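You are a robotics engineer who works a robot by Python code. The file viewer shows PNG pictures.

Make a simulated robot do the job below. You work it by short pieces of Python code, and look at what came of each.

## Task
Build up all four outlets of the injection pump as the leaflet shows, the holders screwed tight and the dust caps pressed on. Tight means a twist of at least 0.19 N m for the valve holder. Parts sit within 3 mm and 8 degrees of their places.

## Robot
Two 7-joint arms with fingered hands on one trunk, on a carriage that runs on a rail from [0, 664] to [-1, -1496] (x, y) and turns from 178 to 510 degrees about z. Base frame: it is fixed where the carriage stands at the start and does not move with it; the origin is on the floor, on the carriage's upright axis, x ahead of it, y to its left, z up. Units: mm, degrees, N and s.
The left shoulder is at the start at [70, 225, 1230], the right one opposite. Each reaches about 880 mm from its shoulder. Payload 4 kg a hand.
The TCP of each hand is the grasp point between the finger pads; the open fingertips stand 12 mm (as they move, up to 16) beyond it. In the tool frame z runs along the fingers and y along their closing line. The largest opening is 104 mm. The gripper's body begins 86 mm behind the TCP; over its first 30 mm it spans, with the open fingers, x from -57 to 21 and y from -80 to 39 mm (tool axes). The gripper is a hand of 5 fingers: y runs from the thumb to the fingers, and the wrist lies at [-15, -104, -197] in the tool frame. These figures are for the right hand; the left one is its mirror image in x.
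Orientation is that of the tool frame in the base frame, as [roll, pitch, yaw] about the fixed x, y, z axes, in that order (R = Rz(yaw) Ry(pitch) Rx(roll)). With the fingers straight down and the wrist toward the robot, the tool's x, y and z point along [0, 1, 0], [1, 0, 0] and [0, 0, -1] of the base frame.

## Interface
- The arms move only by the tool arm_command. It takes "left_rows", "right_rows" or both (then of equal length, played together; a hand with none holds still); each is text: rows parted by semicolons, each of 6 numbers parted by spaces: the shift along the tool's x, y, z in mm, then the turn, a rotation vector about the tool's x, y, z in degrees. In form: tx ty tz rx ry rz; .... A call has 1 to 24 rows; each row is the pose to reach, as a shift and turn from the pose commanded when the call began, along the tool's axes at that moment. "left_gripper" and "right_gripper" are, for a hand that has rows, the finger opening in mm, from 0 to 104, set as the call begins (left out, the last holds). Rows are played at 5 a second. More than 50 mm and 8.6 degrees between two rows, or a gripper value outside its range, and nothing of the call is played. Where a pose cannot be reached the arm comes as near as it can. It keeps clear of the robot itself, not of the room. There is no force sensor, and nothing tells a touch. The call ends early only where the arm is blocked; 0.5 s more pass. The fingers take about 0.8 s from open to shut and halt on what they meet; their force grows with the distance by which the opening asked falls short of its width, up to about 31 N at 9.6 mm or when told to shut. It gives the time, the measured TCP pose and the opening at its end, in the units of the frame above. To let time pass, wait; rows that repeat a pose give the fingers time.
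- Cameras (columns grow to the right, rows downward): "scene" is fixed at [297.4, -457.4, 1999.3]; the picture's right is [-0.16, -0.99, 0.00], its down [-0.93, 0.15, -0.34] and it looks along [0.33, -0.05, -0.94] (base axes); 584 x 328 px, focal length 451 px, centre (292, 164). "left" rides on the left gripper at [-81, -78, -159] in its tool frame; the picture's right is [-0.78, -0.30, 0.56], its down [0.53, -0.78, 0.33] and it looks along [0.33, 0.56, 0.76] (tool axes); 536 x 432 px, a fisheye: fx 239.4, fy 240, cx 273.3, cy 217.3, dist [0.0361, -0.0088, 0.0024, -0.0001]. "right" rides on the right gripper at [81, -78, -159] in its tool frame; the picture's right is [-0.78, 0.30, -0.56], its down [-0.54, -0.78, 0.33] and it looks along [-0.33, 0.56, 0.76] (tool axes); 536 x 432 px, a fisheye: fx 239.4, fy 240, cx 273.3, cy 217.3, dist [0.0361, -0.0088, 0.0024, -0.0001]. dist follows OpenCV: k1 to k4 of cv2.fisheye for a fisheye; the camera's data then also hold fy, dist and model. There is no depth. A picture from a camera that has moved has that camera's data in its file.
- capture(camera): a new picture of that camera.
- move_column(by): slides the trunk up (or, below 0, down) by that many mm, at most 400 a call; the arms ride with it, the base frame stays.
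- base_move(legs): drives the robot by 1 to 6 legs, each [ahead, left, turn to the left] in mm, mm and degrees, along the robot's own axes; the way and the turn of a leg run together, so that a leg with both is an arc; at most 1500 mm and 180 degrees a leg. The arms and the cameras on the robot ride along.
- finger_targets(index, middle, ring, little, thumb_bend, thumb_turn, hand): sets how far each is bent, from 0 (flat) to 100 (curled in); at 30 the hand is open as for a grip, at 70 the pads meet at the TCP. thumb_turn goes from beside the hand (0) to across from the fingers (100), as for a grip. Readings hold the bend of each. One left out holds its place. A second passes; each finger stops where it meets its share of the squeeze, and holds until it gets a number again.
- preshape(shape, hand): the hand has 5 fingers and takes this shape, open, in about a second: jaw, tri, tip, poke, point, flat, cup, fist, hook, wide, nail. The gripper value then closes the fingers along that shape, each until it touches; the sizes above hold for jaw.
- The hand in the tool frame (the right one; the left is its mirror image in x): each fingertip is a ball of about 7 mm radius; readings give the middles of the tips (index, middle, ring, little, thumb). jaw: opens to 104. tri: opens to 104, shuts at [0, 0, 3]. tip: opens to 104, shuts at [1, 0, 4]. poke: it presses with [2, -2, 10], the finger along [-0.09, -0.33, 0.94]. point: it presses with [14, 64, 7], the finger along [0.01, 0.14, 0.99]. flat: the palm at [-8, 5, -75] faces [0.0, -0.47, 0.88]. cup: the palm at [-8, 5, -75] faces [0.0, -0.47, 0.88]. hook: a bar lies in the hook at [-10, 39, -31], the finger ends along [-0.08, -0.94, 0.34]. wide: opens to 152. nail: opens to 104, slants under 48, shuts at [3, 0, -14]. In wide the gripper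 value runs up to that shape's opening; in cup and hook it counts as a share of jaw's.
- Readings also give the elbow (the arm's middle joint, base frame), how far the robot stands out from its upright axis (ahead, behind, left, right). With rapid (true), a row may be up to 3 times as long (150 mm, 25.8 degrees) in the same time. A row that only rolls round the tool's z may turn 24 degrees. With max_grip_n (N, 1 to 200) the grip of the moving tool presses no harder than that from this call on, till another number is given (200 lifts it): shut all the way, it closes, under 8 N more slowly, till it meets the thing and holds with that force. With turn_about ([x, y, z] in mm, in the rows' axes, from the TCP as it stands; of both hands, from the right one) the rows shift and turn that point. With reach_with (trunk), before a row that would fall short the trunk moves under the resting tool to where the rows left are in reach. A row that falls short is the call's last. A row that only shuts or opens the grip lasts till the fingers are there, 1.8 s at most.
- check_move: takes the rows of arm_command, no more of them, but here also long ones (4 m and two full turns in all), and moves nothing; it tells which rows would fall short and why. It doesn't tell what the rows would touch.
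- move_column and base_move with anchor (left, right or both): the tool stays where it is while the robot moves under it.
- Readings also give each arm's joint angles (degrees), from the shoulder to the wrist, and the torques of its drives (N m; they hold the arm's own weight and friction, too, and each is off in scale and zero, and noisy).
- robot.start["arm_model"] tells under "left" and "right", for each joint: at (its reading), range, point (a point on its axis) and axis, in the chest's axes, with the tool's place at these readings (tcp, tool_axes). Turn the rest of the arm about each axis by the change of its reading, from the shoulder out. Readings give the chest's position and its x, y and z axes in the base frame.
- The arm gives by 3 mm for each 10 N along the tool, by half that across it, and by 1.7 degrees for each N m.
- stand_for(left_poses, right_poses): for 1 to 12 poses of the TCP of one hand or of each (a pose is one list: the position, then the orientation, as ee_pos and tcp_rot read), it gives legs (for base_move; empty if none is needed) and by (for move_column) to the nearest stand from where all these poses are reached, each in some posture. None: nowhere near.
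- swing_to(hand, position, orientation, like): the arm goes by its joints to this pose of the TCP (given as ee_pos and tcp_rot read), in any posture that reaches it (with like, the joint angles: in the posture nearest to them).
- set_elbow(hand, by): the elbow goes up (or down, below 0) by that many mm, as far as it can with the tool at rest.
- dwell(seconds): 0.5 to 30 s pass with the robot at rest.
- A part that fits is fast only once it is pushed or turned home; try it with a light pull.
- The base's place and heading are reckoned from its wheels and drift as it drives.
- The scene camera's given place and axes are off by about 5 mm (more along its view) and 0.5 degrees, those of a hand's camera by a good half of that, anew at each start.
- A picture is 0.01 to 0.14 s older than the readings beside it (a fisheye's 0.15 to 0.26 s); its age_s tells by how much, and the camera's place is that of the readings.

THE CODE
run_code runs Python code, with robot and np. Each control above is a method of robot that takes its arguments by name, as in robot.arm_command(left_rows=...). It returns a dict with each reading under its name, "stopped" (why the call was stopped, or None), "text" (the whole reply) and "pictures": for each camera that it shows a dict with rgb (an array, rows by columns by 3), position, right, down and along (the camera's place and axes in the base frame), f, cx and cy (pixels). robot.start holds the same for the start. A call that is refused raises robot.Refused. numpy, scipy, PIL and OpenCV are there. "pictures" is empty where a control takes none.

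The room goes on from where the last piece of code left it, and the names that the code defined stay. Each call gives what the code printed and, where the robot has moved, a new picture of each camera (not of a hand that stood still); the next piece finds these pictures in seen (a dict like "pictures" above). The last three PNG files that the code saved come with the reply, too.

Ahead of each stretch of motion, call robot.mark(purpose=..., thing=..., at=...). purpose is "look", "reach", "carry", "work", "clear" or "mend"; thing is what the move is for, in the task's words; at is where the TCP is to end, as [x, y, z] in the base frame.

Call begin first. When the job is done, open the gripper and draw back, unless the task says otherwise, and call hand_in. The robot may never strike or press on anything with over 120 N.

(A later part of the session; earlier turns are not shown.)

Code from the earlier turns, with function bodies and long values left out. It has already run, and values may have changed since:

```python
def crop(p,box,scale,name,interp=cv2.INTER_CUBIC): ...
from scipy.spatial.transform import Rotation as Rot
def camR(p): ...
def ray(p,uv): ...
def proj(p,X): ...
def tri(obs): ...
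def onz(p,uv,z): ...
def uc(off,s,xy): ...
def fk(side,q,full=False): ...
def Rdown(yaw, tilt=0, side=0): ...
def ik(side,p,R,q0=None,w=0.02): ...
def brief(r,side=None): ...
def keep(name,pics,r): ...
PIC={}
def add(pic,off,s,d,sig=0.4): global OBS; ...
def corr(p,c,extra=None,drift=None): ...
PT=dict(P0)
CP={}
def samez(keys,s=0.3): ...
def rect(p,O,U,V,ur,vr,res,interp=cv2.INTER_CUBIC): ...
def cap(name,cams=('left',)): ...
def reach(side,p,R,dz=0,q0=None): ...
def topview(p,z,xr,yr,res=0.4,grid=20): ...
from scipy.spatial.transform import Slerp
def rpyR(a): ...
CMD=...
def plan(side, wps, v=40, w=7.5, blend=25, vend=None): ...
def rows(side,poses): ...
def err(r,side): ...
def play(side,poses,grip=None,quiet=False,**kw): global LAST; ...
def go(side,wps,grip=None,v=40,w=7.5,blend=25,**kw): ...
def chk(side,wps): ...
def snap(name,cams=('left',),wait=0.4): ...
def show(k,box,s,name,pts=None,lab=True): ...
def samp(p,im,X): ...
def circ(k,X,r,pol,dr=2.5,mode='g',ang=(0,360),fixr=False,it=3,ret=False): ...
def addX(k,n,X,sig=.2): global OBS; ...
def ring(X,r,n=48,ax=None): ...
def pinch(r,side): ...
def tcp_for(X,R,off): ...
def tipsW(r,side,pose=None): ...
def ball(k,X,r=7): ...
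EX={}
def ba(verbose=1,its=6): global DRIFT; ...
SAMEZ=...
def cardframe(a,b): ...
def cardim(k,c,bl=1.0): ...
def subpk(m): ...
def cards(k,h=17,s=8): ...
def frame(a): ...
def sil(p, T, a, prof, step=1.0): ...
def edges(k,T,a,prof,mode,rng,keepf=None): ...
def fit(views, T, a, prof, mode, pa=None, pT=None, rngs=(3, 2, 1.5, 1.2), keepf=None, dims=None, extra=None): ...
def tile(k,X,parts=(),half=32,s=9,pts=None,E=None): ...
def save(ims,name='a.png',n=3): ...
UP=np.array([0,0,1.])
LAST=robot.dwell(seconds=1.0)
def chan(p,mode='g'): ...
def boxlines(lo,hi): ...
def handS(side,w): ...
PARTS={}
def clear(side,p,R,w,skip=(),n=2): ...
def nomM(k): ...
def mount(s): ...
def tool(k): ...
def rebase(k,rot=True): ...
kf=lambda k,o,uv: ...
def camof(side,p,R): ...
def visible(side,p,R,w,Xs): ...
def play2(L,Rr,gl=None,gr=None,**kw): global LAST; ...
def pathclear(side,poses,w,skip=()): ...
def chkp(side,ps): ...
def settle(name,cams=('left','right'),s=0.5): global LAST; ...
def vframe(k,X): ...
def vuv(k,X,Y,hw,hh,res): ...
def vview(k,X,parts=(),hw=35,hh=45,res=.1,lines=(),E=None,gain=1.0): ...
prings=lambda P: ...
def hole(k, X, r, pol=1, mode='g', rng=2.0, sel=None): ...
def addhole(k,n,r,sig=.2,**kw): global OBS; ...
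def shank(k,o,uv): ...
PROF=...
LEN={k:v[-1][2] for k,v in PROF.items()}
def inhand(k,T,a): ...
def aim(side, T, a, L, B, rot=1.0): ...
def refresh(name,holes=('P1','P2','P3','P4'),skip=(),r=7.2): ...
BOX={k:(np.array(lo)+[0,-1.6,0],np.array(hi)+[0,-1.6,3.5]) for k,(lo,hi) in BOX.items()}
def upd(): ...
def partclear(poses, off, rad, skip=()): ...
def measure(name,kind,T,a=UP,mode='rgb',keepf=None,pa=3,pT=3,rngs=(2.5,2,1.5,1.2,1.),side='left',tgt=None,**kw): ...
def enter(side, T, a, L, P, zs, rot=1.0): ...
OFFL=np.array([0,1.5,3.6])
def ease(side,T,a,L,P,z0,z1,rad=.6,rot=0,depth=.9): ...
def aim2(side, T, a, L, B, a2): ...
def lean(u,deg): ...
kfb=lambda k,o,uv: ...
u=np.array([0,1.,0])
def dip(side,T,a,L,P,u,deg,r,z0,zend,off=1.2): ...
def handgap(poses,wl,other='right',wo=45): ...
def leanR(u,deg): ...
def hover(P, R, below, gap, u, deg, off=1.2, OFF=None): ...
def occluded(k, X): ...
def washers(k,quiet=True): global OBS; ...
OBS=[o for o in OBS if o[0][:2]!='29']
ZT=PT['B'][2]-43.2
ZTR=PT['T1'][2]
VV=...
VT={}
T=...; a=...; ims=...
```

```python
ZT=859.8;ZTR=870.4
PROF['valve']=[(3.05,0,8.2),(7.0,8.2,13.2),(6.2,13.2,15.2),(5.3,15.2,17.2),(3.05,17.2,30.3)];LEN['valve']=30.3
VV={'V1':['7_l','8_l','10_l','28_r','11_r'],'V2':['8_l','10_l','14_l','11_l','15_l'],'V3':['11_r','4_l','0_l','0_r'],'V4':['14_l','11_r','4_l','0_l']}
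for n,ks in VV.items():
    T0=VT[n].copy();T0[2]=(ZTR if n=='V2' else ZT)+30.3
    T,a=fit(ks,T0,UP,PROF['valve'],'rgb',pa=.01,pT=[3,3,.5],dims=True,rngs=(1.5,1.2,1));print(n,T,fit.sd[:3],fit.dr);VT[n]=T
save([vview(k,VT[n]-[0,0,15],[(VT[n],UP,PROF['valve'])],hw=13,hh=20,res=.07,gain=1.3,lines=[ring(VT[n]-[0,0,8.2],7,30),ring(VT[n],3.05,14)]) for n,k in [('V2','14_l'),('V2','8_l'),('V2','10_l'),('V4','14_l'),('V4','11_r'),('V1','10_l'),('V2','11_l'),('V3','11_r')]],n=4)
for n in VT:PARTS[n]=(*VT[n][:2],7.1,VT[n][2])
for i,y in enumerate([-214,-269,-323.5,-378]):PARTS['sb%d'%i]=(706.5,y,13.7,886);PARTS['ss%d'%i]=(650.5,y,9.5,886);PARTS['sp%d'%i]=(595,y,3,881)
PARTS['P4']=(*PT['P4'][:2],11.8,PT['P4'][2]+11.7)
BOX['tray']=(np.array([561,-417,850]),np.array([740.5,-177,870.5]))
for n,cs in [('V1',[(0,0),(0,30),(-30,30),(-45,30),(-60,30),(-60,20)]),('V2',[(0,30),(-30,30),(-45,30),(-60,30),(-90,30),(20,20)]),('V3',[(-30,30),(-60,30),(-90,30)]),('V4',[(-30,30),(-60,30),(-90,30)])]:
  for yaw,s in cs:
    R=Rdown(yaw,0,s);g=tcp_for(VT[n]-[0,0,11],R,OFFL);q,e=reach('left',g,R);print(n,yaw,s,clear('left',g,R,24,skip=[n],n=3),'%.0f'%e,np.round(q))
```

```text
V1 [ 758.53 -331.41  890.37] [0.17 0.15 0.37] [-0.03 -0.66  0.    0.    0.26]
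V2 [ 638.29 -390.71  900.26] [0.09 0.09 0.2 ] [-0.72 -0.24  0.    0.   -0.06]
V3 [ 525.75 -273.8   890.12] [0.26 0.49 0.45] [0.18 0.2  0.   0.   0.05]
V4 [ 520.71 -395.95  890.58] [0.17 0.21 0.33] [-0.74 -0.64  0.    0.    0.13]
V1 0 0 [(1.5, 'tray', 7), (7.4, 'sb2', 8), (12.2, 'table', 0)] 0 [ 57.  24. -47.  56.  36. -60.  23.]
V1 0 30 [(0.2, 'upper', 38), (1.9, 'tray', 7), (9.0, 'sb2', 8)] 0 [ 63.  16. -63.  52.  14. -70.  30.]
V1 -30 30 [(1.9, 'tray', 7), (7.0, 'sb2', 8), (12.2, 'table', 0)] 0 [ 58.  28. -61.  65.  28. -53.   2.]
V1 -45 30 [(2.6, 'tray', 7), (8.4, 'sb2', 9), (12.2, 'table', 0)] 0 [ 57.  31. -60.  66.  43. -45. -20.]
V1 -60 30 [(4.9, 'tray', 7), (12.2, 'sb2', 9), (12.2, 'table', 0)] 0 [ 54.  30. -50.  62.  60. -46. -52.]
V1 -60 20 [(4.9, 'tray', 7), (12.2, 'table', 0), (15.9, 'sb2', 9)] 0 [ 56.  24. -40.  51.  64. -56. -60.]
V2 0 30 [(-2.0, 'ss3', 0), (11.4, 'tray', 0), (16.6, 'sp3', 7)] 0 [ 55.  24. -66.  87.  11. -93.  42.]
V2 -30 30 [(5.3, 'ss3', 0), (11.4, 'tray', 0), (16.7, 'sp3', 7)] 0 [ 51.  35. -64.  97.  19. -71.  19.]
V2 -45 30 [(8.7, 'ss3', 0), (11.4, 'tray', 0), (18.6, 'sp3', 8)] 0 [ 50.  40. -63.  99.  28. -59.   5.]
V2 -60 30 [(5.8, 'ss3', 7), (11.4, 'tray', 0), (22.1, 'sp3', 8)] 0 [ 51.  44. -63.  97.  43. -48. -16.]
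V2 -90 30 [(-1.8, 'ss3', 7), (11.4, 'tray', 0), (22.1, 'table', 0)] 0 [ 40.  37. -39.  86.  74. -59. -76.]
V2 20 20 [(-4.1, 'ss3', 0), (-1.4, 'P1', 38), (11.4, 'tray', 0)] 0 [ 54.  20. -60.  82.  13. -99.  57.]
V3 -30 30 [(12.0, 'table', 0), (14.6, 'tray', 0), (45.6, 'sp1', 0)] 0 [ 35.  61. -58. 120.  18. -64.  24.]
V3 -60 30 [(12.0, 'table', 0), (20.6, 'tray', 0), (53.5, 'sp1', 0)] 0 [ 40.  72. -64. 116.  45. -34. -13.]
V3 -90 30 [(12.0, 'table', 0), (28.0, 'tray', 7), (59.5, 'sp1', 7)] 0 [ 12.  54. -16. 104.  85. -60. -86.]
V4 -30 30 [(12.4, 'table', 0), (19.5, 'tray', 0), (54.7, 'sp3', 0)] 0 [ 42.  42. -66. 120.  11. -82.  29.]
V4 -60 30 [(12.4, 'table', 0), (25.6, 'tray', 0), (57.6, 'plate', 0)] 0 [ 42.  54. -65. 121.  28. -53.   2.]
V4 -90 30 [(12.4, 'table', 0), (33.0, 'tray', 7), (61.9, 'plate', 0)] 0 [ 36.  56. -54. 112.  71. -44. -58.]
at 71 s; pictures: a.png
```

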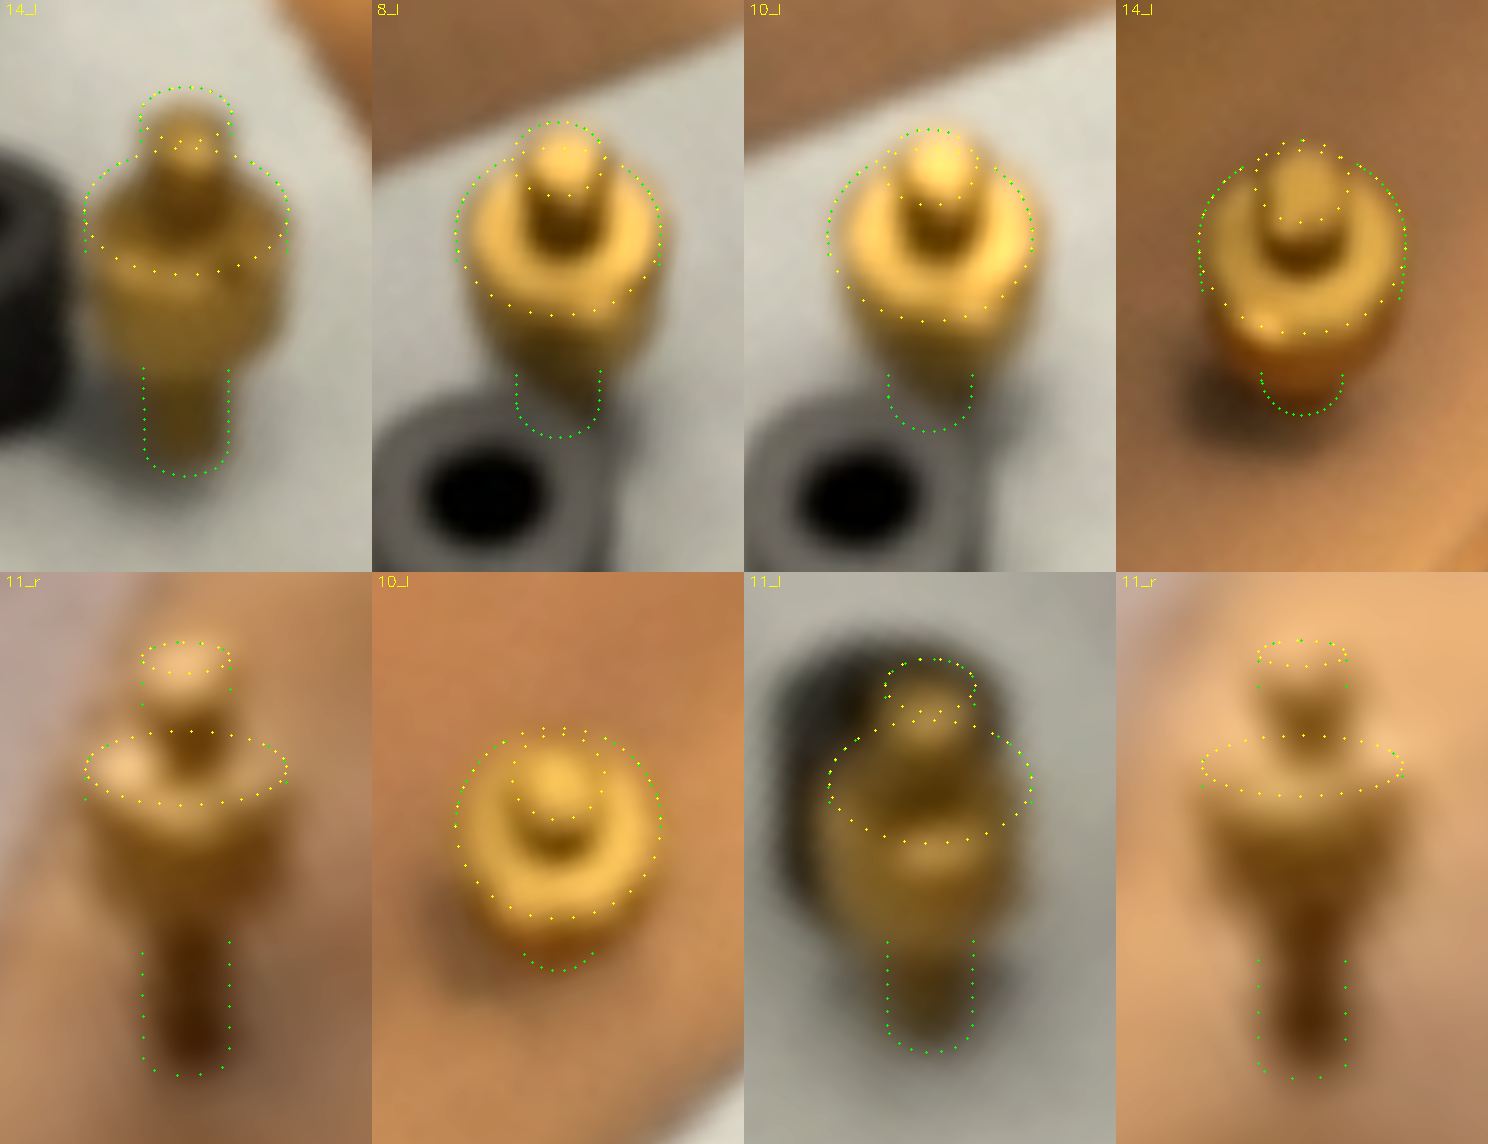

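```python
PROF['valve']=[(3.0,0,8.3),(6.9,8.3,16.6),(3.05,16.6,29.5)];LEN['valve']=29.5
for n in VT:VT[n][2]=(ZTR if n=='V2' else ZT)+29.5
p,R=CMD['left'];R2=leanR(-u,1.8)@R
r=play('left',[(p+[0,-1.2,-z],R2) for z in (4,11,18,23,25.8)])
robot.mark(purpose='clear',thing='barrel',at=list(CMD['left'][0]))
r=play('left',[CMD['left']],grip=29)
CMD['left']=(CMD['left'][0]+[1,0,-.7],CMD['left'][1])
def approach(side,g,R,lift,zs,w,skip=(),mid=None,pre=28,vlast=11):
    p,R0=CMD[side];Rm=Slerp([0,1],Rot.from_matrix([R0,R]))(.8).as_matrix()
    wp=[(p+[0,0,lift],R0,16)]+(mid or [([g[0],g[1],zs],Rm,42)])+[(g+[0,0,pre],R,38),(g,R,vlast)]
    P_=plan(side,wp,blend=22)
    print(len(P_),[clear(side,p,R,w,skip,1)[0][:2] for p,R in P_]);return P_
RV=Rdown(-62,0,30);gV=tcp_for(VT['V4']-[0,0,12],RV,OFFL)
PL=approach('left',gV,RV,34,0,26,mid=[([550,-560,1040],Rdown(-64,0,20),42),(gV+[0,-10,80],RV,42)])
def checkgrasp(name,n,kind,T,depth,side='left',OFF=None,mode='rgb',keepf=None):
    k=name+'_'+side[0];T2,a=fit([k],T,UP,PROF[kind],mode,pa=.01,pT=[3,3,.05],dims=True,rngs=(2,1.5,1.2,1),keepf=keepf)
    p,R=tool(k);e=T2-[0,0,depth]-(p+R@(OFFL if OFF is None else OFF));print(n,'seen-map',T2-T,'tool-cmd',p-CMD[side][0],'error',e,'in tool',R.T@e)
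    return T2,e
if chkp('left',PL):
    robot.mark(purpose='reach',thing='valve',at=list(gV))
    r=play('left',PL,grip=None);print(settle('30'));washers('30_l');ba(0)
    T,e=checkgrasp('30','V4','valve',VT['V4'],12,mode='yel')
    t=tipsW(r,'left',tool('30_l'))
    save([vview(k,VT['V4']-[0,0,10],[(T,UP,PROF['valve'])],gain=1.3,hw=30,hh=30,E=fit.E,lines=[ball(k,t[0]),ball(k,t[4])]) for k in['30_l','30_r']]+[vview('30_r',PT['P4']+[0,0,20],[(PT['P%d'%i]+[0,0,11.7],UP,PROF['barrel'][:1]) for i in(3,4)],gain=1.4,hw=30,hh=30)])
```

```text
t 72.8 left cmd [ 629.83 -700.3   995.37] err [ 1.57  0.2  -0.77] [-0.19 -0.11  0.11] w 15.0 chest z 1224.2
t 74.1 left cmd [ 629.83 -700.3   995.37] err [ 1.47  0.7  -0.87] [-0.19 -0.11  0.21] w 29.2 chest z 1224.2
15 [(-0.4, 'P4'), (12.5, 'P4'), (23.5, 'P4'), (29.9, 'P3'), (44.3, 'P3'), (57.8, 'P2'), (61.0, 'upper'), (55.2, 'upper'), (58.9, 'upper'), (68.7, 'V4'), (38.5, 'V4'), (11.3, 'V4'), (4.8, 'V4'), (4.4, 'V4'), (4.4, 'V4')]
every row is in reach
t 77.5 left cmd [ 518.42 -395.47  880.42] err [-0.12 -0.53 -0.42] [-0.34  0.27 -0.2 ] w 29.2 chest z 1219.8
[6, 16]
V4 seen-map [ 2.09 -0.25  0.  ] tool-cmd [ 0.51 -0.57  0.08] error [ 1.6   0.32 -0.07] in tool [1.32 0.46 0.83]
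at 78 s; pictures: scene, left, a.png
```

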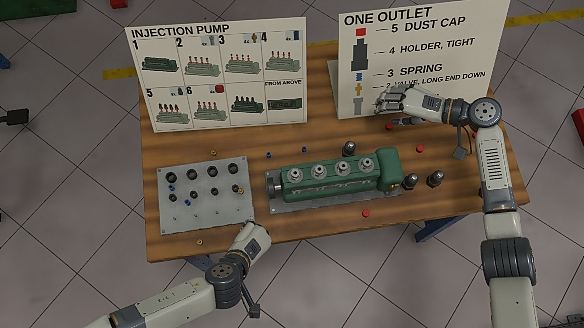

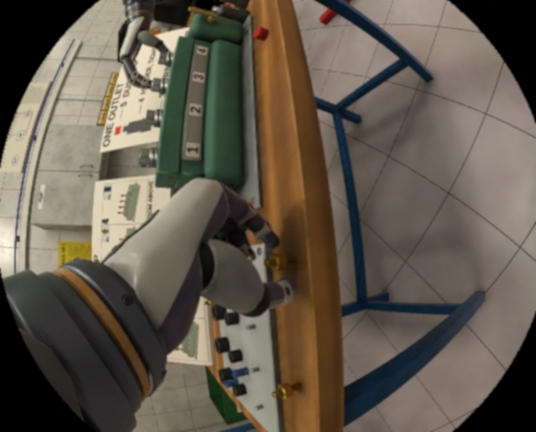

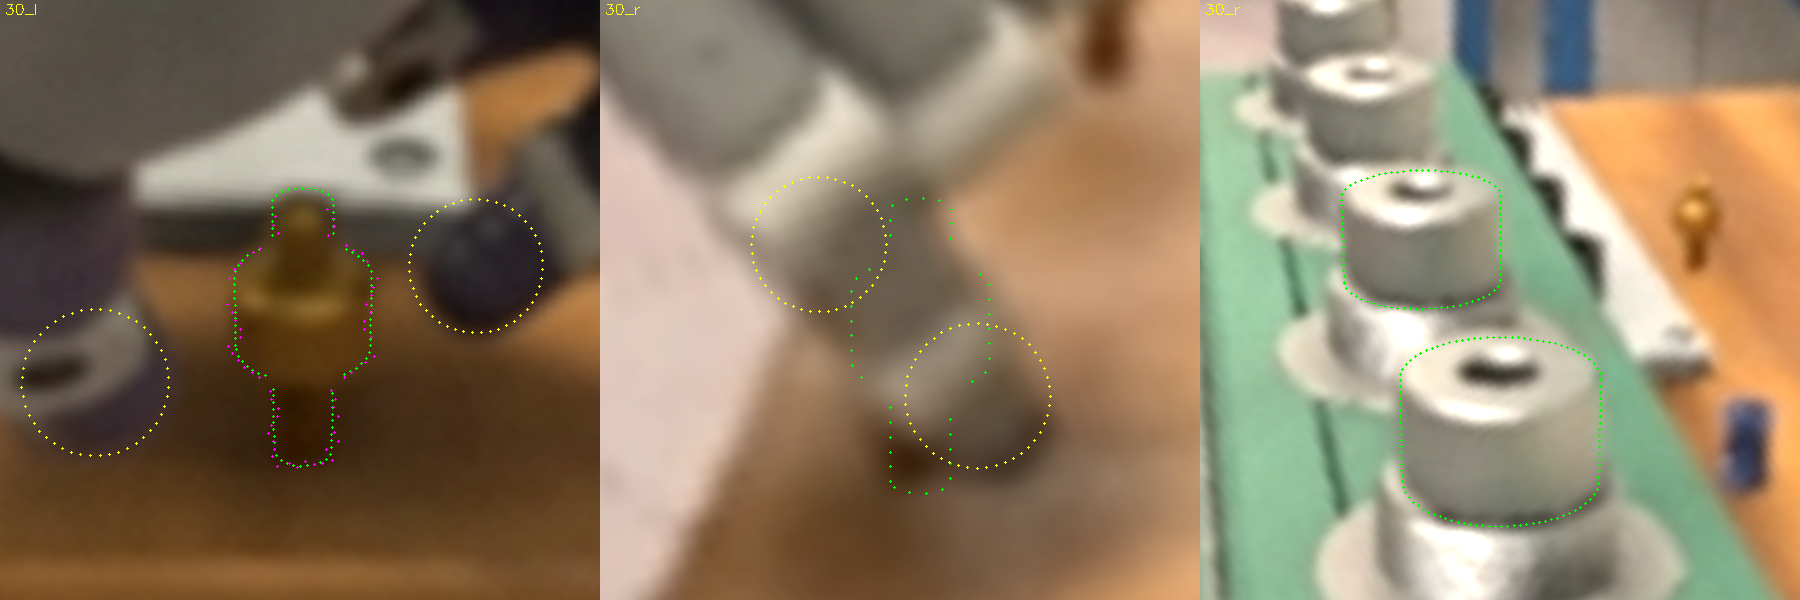

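```python
rebase('30_l');p,R=CMD['left'];gV=p+[.7,.1,-.3]
r=play('left',[(gV,RV)]*3,grip=0,max_grip_n=7.5);print(r['left_fingertips'])
snap('31');p,R=tool('31_l')
save([vview('31_l',VT['V4']-[0,0,10],[],gain=1.5,hw=30,hh=30)])
```

```text
rebase 30_l [ 0.51 -0.57  0.08] [-0.26  0.27  0.05]
t 79.1 left cmd [ 519.62 -395.94  880.2 ] err [-1.12 -0.26 -0.6 ] [0.18 0.21 0.05] w 8.5 chest z 1219.8
[[-1.7, 11.1, 4.8], [8.5, -4.2, -48.2], [25.7, -7.0, -55.1], [36.5, -8.7, -61.8], [-0.7, -14.6, 2.4]]
at 79 s; pictures: scene, left, a.png
```

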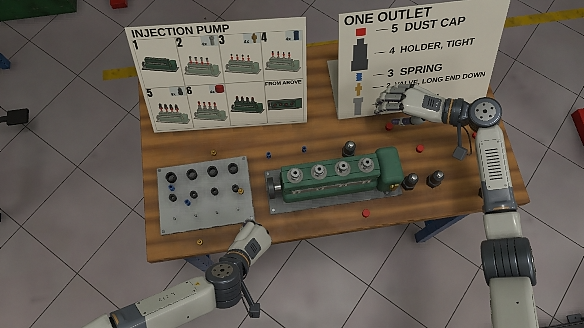

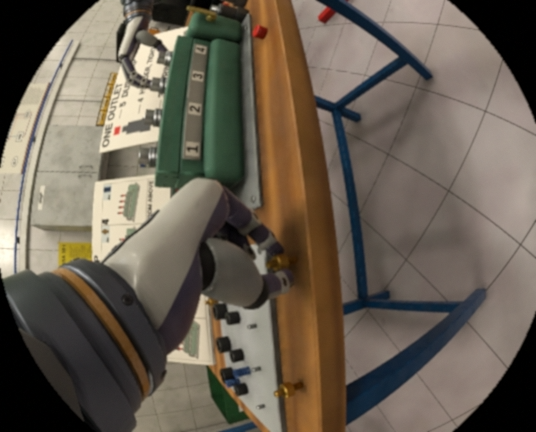

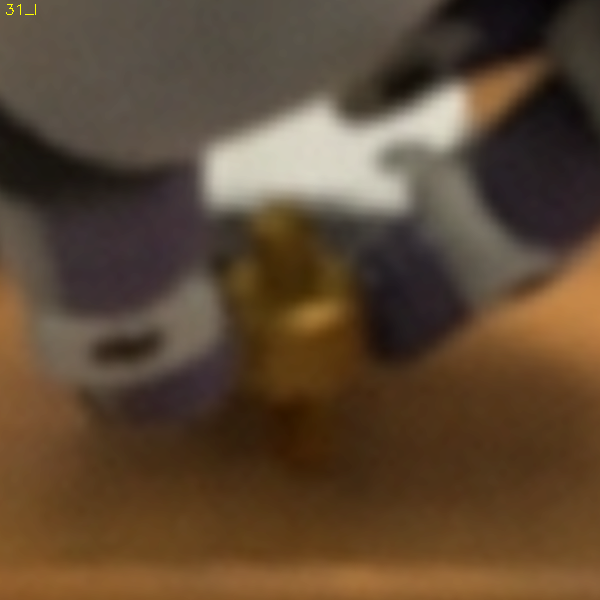

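```python
del PARTS['V4']
hov,RI=hover(PT['B1'],Rdown(-62,0,30),17.5,6,u,8,off=.8)
PL=plan('left',[(gV+[0,0,22],RV,14),(gV+[25,-25,145],RV,42),(hov+[-10,12,22],RI),(hov+[0,0,9],RI,20),(hov,RI,7)],blend=25)
print(len(PL),pathclear('left',PL,14),partclear(PL,17.5,4))
robot.mark(purpose='carry',thing='valve',at=list(hov-[0,0,16]))
if chkp('left',PL):
    r=play('left',PL);print(r['left_fingertips']);print(settle('32'),washers('32_l'),washers('32_r'));ba(0)
    p,R=tool('32_l');T=p+R@OFFL+12*lean(u,8);print(p-CMD['left'][0])
    brings=lambda B:[ring(PT[B],3.6,16),ring(PT[B],10.2,32)]
    save([vview(k,PT['B1']+[0,0,12],[(T,lean(u,8),PROF['valve'])],hw=24,hh=30,res=.07,lines=brings('B1'),gain=1.5) for k in['32_l','32_r']],n=2)
```

```text
12 (14.8, 'P1', 7, 11) [(35.1, 'tray'), (34.7, 'tray'), (33.1, 'tray'), (61.2, 'sp3'), (71.5, 'disc'), (74.5, 'upper'), (39.6, 'upper'), (34.2, 'P1'), (24.6, 'P1'), (14.8, 'P1'), (8.7, 'P1'), (5.5, 'P1')]
every row is in reach
t 82.0 left cmd [ 627.99 -526.77 1023.27] err [-2.39 -0.83 -1.57] [ 0.17 -0.    0.07] w 10.0 chest z 1226.1
[[-1.1, 10.6, 3.7], [7.0, -1.3, -58.8], [24.7, -4.8, -66.0], [37.0, -5.3, -71.0], [-0.7, -14.2, 3.3]]
[24, 17] 2 1
[-2.01 -0.45 -0.98]
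at 82 s; pictures: scene, left, a.png
```

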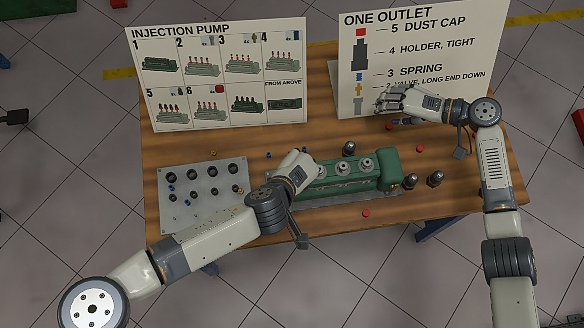

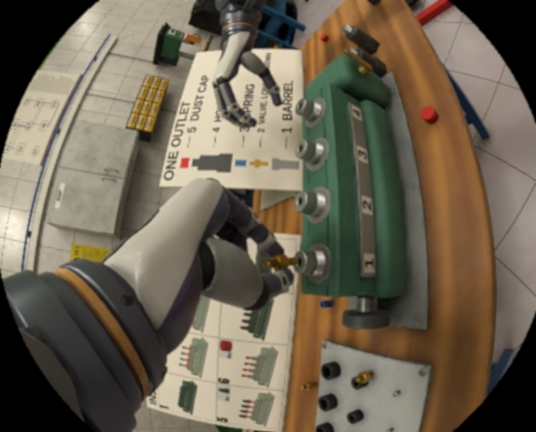

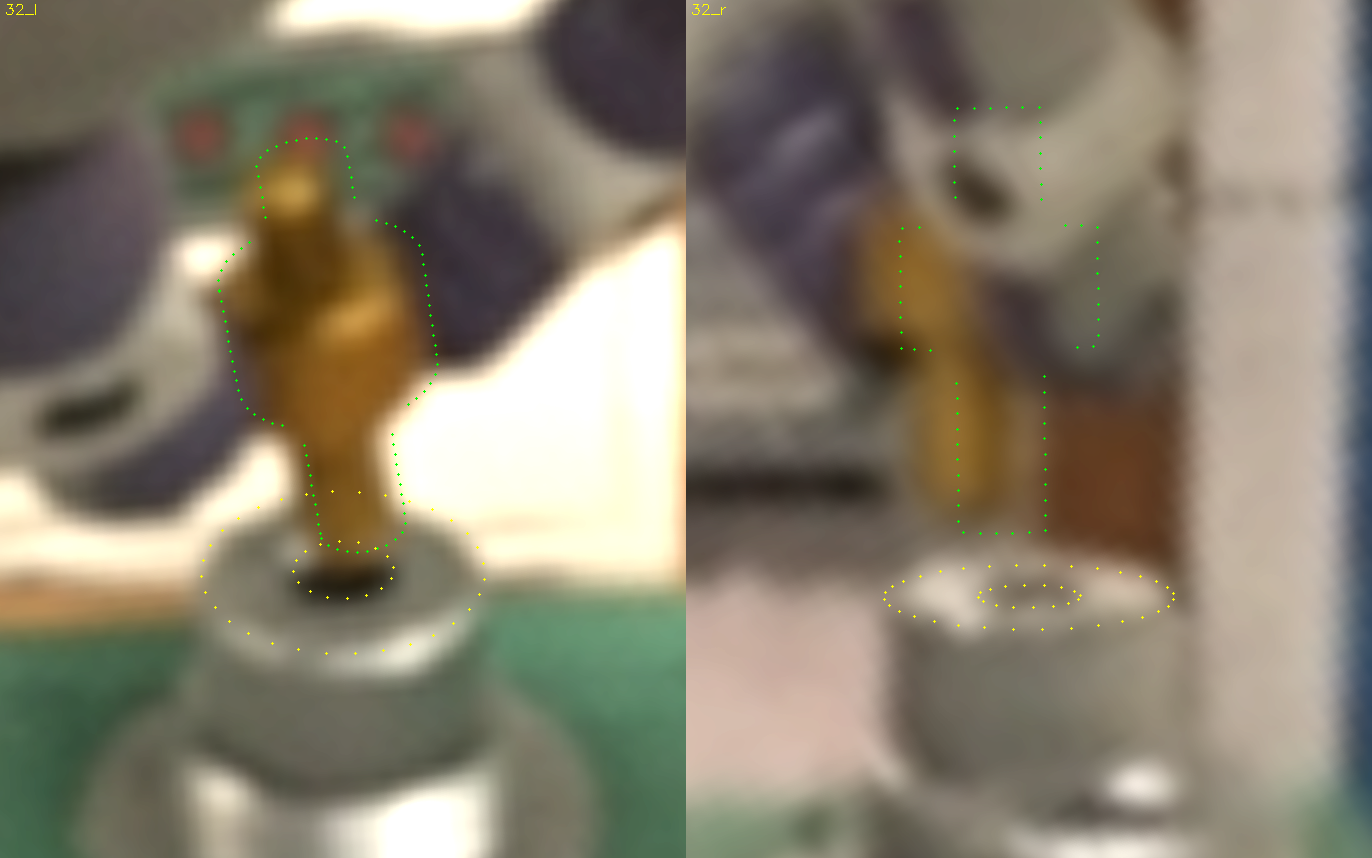

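```python
def seenf(name,side,w,T,a,extra=None):
    p,R=tool(name+'_'+side[0]);S_=handS(side,w)[:13];C0=p+(S_[:,:3]+[0,1.0 if side=='left' else 0,0])@R.T
    def f(k,o,uv):
        X=T+o[:,:3]@frame(a).T;C=C0-CP[k]['position'];D=X-CP[k]['position'];dd=np.linalg.norm(D,axis=1);dc=np.linalg.norm(C,axis=1)
        ang=np.arccos(np.clip((D/dd[:,None])@(C/dc[:,None]).T,-1,1))-np.arcsin(np.clip((S_[:,3]+1.5)/dc,0,1))
        ok=~((ang<0)&(dc[None]<dd[:,None]+2)).any(1)
        return ok&extra(k,o,uv) if extra else ok
    return f
a=lean(u,9);T=PT['B1']+[-4.6,0,5.3]+29.5*a
T,a=measure('32','valve',T,a,mode='rgb',keepf=seenf('32','left',10,T,a),tgt=PT['B1'],pa=4,pT=[3,3,2],rngs=(1.5,1.2,1,1))
ims=[vview(k,PT['B1']+[0,0,12],[(T,a,PROF['valve'])],hw=20,hh=26,res=.07,lines=brings('B1'),gain=1.5,E=fit.E) for k in['32_l','32_r']]
T2,a2=measure('32','valve',T,a,mode='yel',keepf=seenf('32','left',10,T,a),tgt=PT['B1'],pa=4,pT=[3,3,2],rngs=(1.5,1.2,1,1))
save(ims+[vview(k,PT['B1']+[0,0,12],[(T2,a2,PROF['valve'])],hw=20,hh=26,res=.07,lines=brings('B1'),gain=1.5,E=fit.E) for k in['32_r']])
for i in '1234':
    Tb,_=fit(['30_r','32_l']+(['27_l'] if i in '12' else []),PT['B'+i],UP,PROF['barrel'][:1],'rgb',pa=.01,pT=[1,1,.5],dims=True,rngs=(1.2,1,1));print(i,Tb-PT['P'+i],fit.sd[:3],fit.dr,hole('32_l',PT['B'+i]-[0,0,.7],3.5))
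```

```text
tilt [ 0.44 10.93] end-target [-4.84 -0.5   5.72] sd [0.61 0.52 0.28 1.25 1.52 0.52 0.29 0.11] dr [-0.43 -0.1   0.21] inhand [ 5.3  -1.67 -8.06] [ 0.53 -0.05 -0.85] tool-cmd [-2.01 -0.45 -0.98]
tilt [0.96 9.48] end-target [-4.68 -0.11  7.01] sd [0.69 0.53 0.3  1.22 1.6  0.53 0.33 0.11] dr [-0.02  0.31 -0.47] inhand [ 6.09 -0.99 -9.16] [ 0.53 -0.02 -0.85] tool-cmd [-2.01 -0.45 -0.98]
1 [-0.87  0.43 12.16] [0.07 0.05 0.14] [-0.11] (array([299.3 , 261.74]), array([ 0.42,  0.41, -0.47]), np.float64(0.16013176009547475), np.int64(60))
2 [-0.17  1.15 11.89] [0.05 0.1  0.08] [0.05] (array([299.85, 200.75]), array([-0.17,  0.45, -0.43]), np.float64(0.14128286492126685), np.int64(60))
3 [-0.08  0.21 11.48] [0.13 0.15 0.1 ] [0.25] (array([300.42, 147.29]), array([ 0.24, -0.53, -0.37]), np.float64(0.0906005812856435), np.int64(56))
4 [ 0.06  0.2  10.92] [0.08 0.15 0.09] [0.23] (array([300.2, 105.7]), array([ 0.44,  0.13, -0.07]), np.float64(0.1582434071783066), np.int64(59))
at 82 s; pictures: a.png
```

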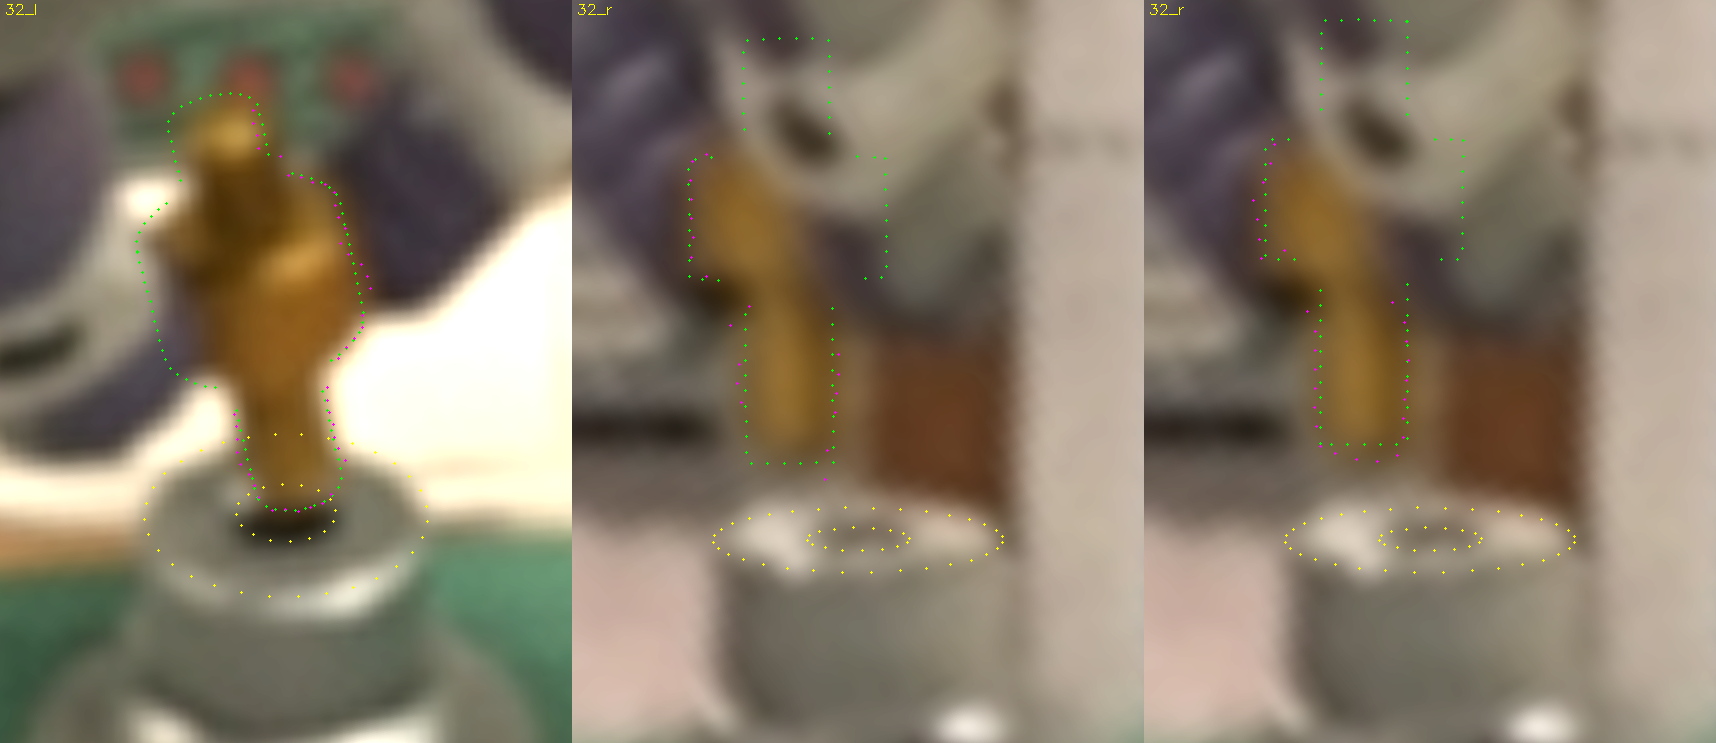

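```python
r=play('left',[aim2('left',T,a,29.5,PT['B1']-.7*u+[0,0,z],lean(u,10)) for z in (5.5,4,2.6)])
print(settle('33'),washers('33_l'),washers('33_r'));ba(0)
a=lean(u,10);T=PT['B1']-.7*u+[0,0,2.6]+29.5*a
T,a=measure('33','valve',T,a,mode='rgb',keepf=seenf('33','left',10,T,a),tgt=PT['B1'],pa=2,pT=[2,2,1],rngs=(1.5,1.2,1,1))
save([vview(k,PT['B1']+[0,0,10],[(T,a,PROF['valve'])],hw=20,hh=24,res=.07,lines=brings('B1'),gain=1.5,E=fit.E) for k in['33_l','33_r']])
```

```text
t 83.5 left cmd [ 632.67 -527.32 1020.22] err [-1.57 -0.38 -0.42] [ 0.28  0.17 -0.1 ] w 10.0 chest z 1222.4
[23, 15] 3 0
tilt [ 1.16 10.53] end-target [-0.56  0.02  3.04] sd [0.52 0.41 0.22 0.99 1.31 0.42 0.23 0.13] dr [-0.36  0.08  0.16] inhand [ 5.35 -1.89 -8.34] [ 0.54 -0.05 -0.84] tool-cmd [-1.82  0.41 -0.87]
at 84 s; pictures: scene, left, a.png
```

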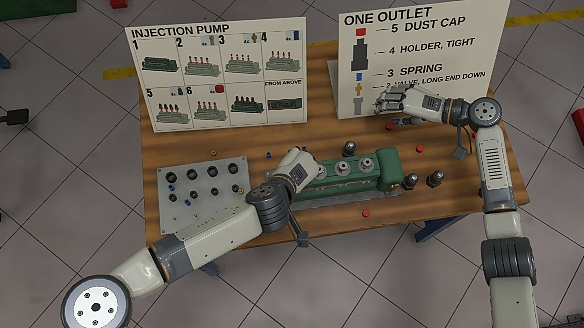

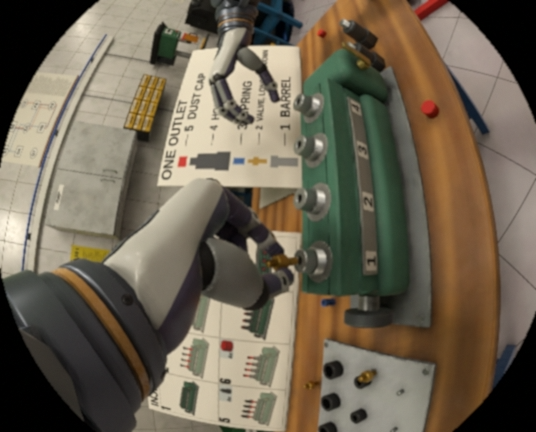

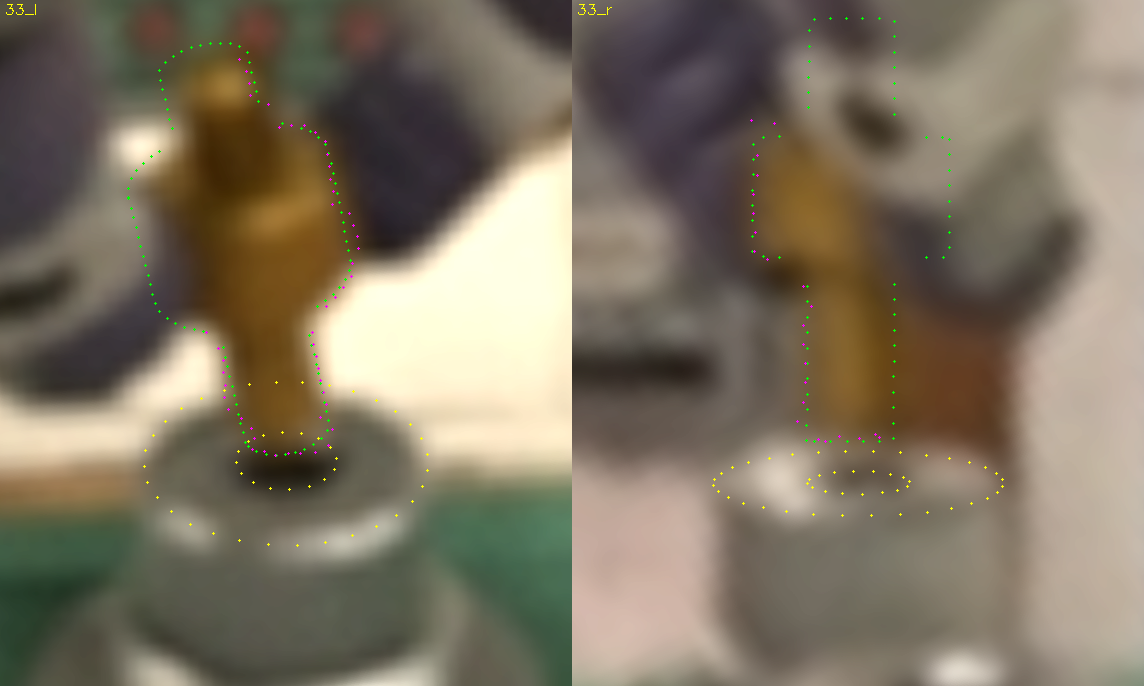

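```python
def dip(side,T,a,L,P,u,deg,r,z0,zend,off=1.2,fast=False):
    h=r*np.sin(np.radians(deg))
    st=[(-off,z0,deg),(-off,h+.2,deg),(-off,-.2,deg),(-off*.4,-h*.7-.3,deg),(.2,-h-1,deg*.8),(.3,-h-2,deg*.5),(.1,-h-3.2,deg*.15),(0,zend,0)]
    return play(side,[aim2(side,T,a,L,P+u*o+[0,0,z],lean(u,d)) for o,z,d in st])
r=dip('left',T,a,29.5,PT['B1'],u,10,3.05,2,-5.5,off=.6)
def peek(name,cams=('left','right')):
    global OBS
    snap(name,cams)
    for c in cams:k=name+'_'+c[0];cards(k);washers(k)
    ba(0);OBS=[o for o in OBS if o[0].split('_')[0]!=name];KEEP.update({name+'_'+c[0]:CP[name+'_'+c[0]] for c in cams})
    for c in cams:print(c,'tool-cmd',tool(name+'_'+c[0])[0]-CMD[c][0])
KEEP={}
peek('34')
save([vview(k,PT['B1']+[0,0,8],[(PT['B1']+[0,0,24],UP,PROF['valve'])],hw=24,hh=24,res=.1,lines=brings('B1'),gain=1.5) for k in['34_l','34_r']])
```

```text
t 85.8 left cmd [ 632.82 -531.1  1011.75] err [-2.32  0.6  -0.95] [ 0.15 -0.07  0.04] w 10.1 chest z 1222.5
left tool-cmd [-1.24 -0.73  0.78]
right tool-cmd [-0.16  0.02  1.36]
at 86 s; pictures: scene, left, a.png
```

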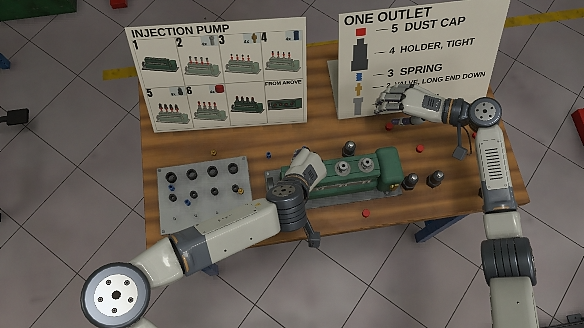

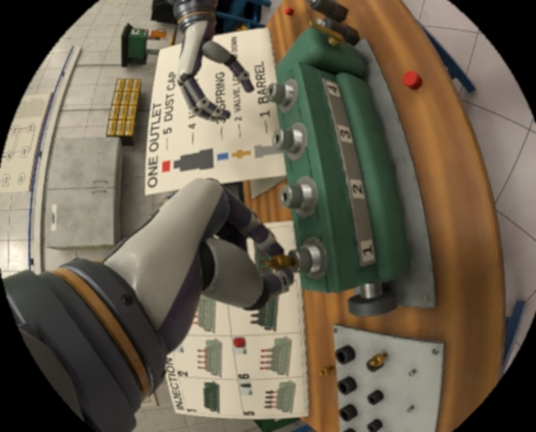

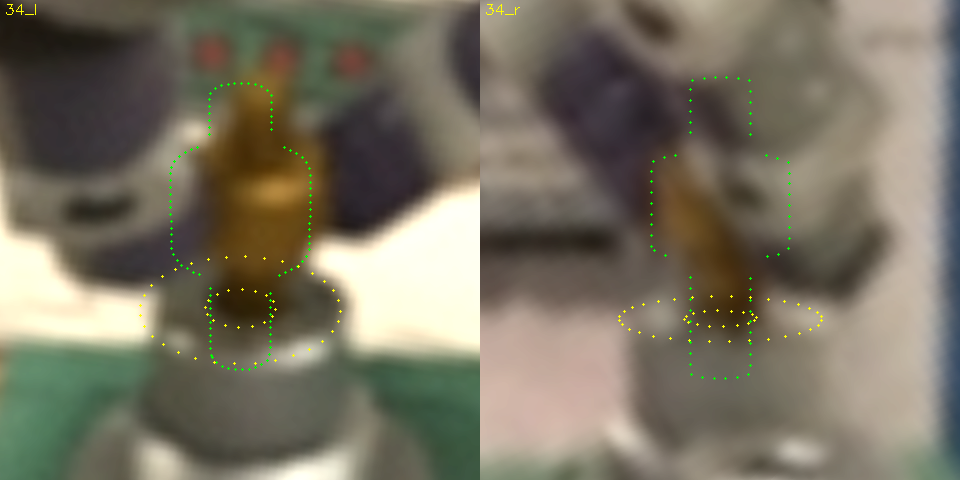

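```python
print(settle('35'),washers('35_l'),washers('35_r'));ba(0);print(tool('35_l')[0]-CMD['left'][0],LAST['left_fingertips'],EX['35_r'])
save([vview(k,PT['B1']+[0,0,6],[],hw=22,hh=24,res=.07,lines=brings('B1')+[ring(PT['W1'],20.1)],gain=1.7) for k in['35_l','35_r']])
```

```text
[25, 15] 1 0
[-1.27 -0.18 -0.3 ] [[-1.1, 10.6, 3.7], [7.0, -1.3, -58.8], [24.7, -4.8, -66.0], [37.0, -5.3, -71.0], [-0.7, -14.2, 3.3]] [-0.01  0.49 -0.56  0.01  0.04  0.02]
at 86 s; pictures: scene, a.png
```

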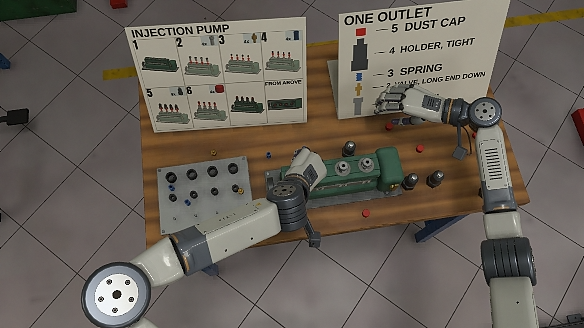

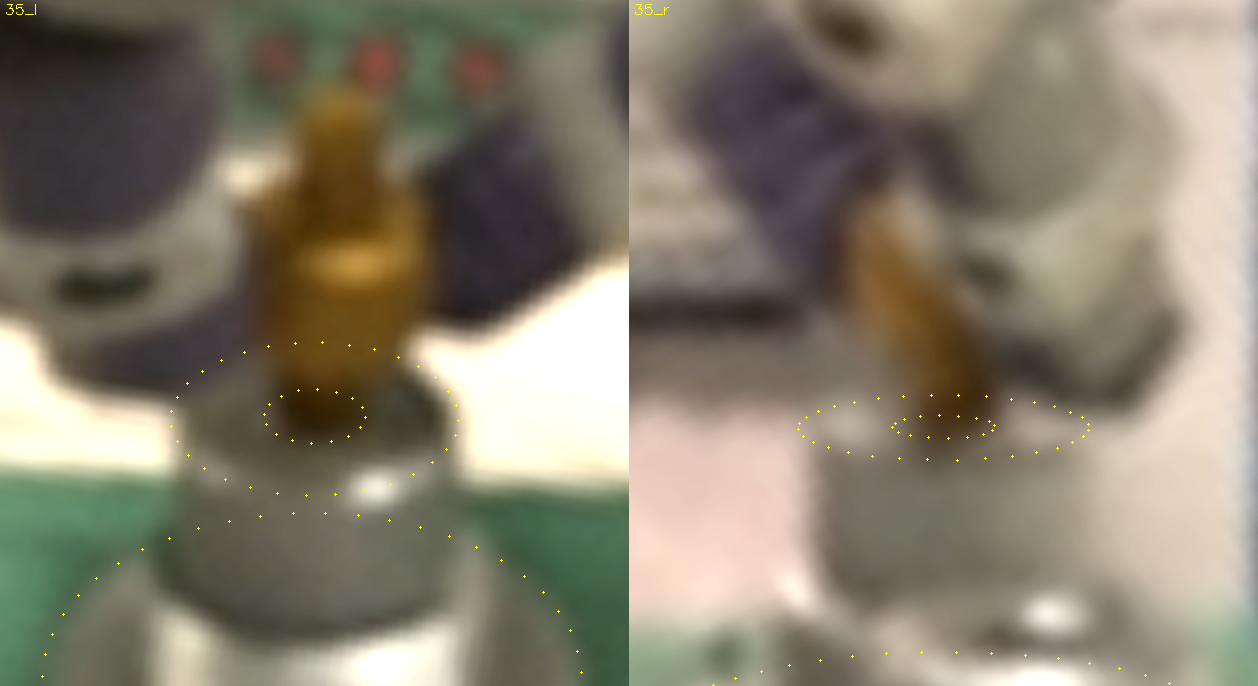

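```python
p,R=CMD['left']
r=play('left',[(p+[0,.6,-2.2],R),(p+[0,.8,-4.3],R)])
robot.mark(purpose='clear',thing='valve',at=list(CMD['left'][0]))
r=play('left',[CMD['left']],grip=25)
PARTS['P1']=(*PT['P1'][:2],11.8,PT['P1'][2]+11.7);PARTS['v1']=(*PT['P1'][:2],7,PT['B1'][2]+17)
CMD['left']=(CMD['left'][0]+[.3,-.3,0],CMD['left'][1])
RV=Rdown(-55,0,30);gV=tcp_for(VT['V3']-[0,0,12.4],RV,OFFL)
PL=approach('left',gV,RV,32,0,25,mid=[([570,-400,1020],RV,42),(gV+[0,-10,75],RV,42)])
if chkp('left',PL):
    robot.mark(purpose='reach',thing='valve',at=list(gV))
    r=play('left',PL);print(settle('36'));washers('36_r');ba(0)
    T,e=checkgrasp('36','V3','valve',VT['V3'],12.4,mode='yel')
    t=tipsW(r,'left',tool('36_l'))
    save([vview(k,VT['V3']-[0,0,10],[(VT['V3'],UP,PROF['valve'])],gain=1.3,hw=30,hh=30,E=fit.E,lines=[ball(k,t[0]),ball(k,t[4])]) for k in['36_l','36_r']]+[vview('36_r',PT['B1']+[0,0,0],[(PT['B1']+[0,0,16.6],UP,PROF['valve'][:2])],gain=1.4,hw=30,hh=30,lines=brings('B1'))])
```

```text
t 87.0 left cmd [ 632.82 -530.3  1007.45] err [-1.52 -0.7  -1.95] [ 0.07 -0.11  0.08] w 10.1 chest z 1222.5
t 88.3 left cmd [ 632.82 -530.3  1007.45] err [-1.72 -0.8  -2.15] [ 0.03 -0.02  0.08] w 27.4 chest z 1222.5
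14 [(2.7, 'v1'), (11.2, 'v1'), (10.8, 'v1'), (33.7, 'v1'), (60.5, 'upper'), (87.3, 'upper'), (105.6, 'disc'), (87.9, 'V3'), (63.0, 'V3'), (33.7, 'V3'), (10.1, 'V3'), (4.1, 'V3'), (3.9, 'V3'), (3.9, 'V3')]
every row is in reach
t 91.6 left cmd [ 523.41 -273.61  880.02] err [-1.21  1.71 -0.22] [ 0.13 -0.03  0.05] w 27.4 chest z 1226.0
[14, 16]
V3 seen-map [ 0.75 -0.47 -0.  ] tool-cmd [-1.54  1.08 -0.23] error [ 2.29 -1.56  0.22] in tool [0.96 2.59 0.29]
at 92 s; pictures: scene, left, a.png
```

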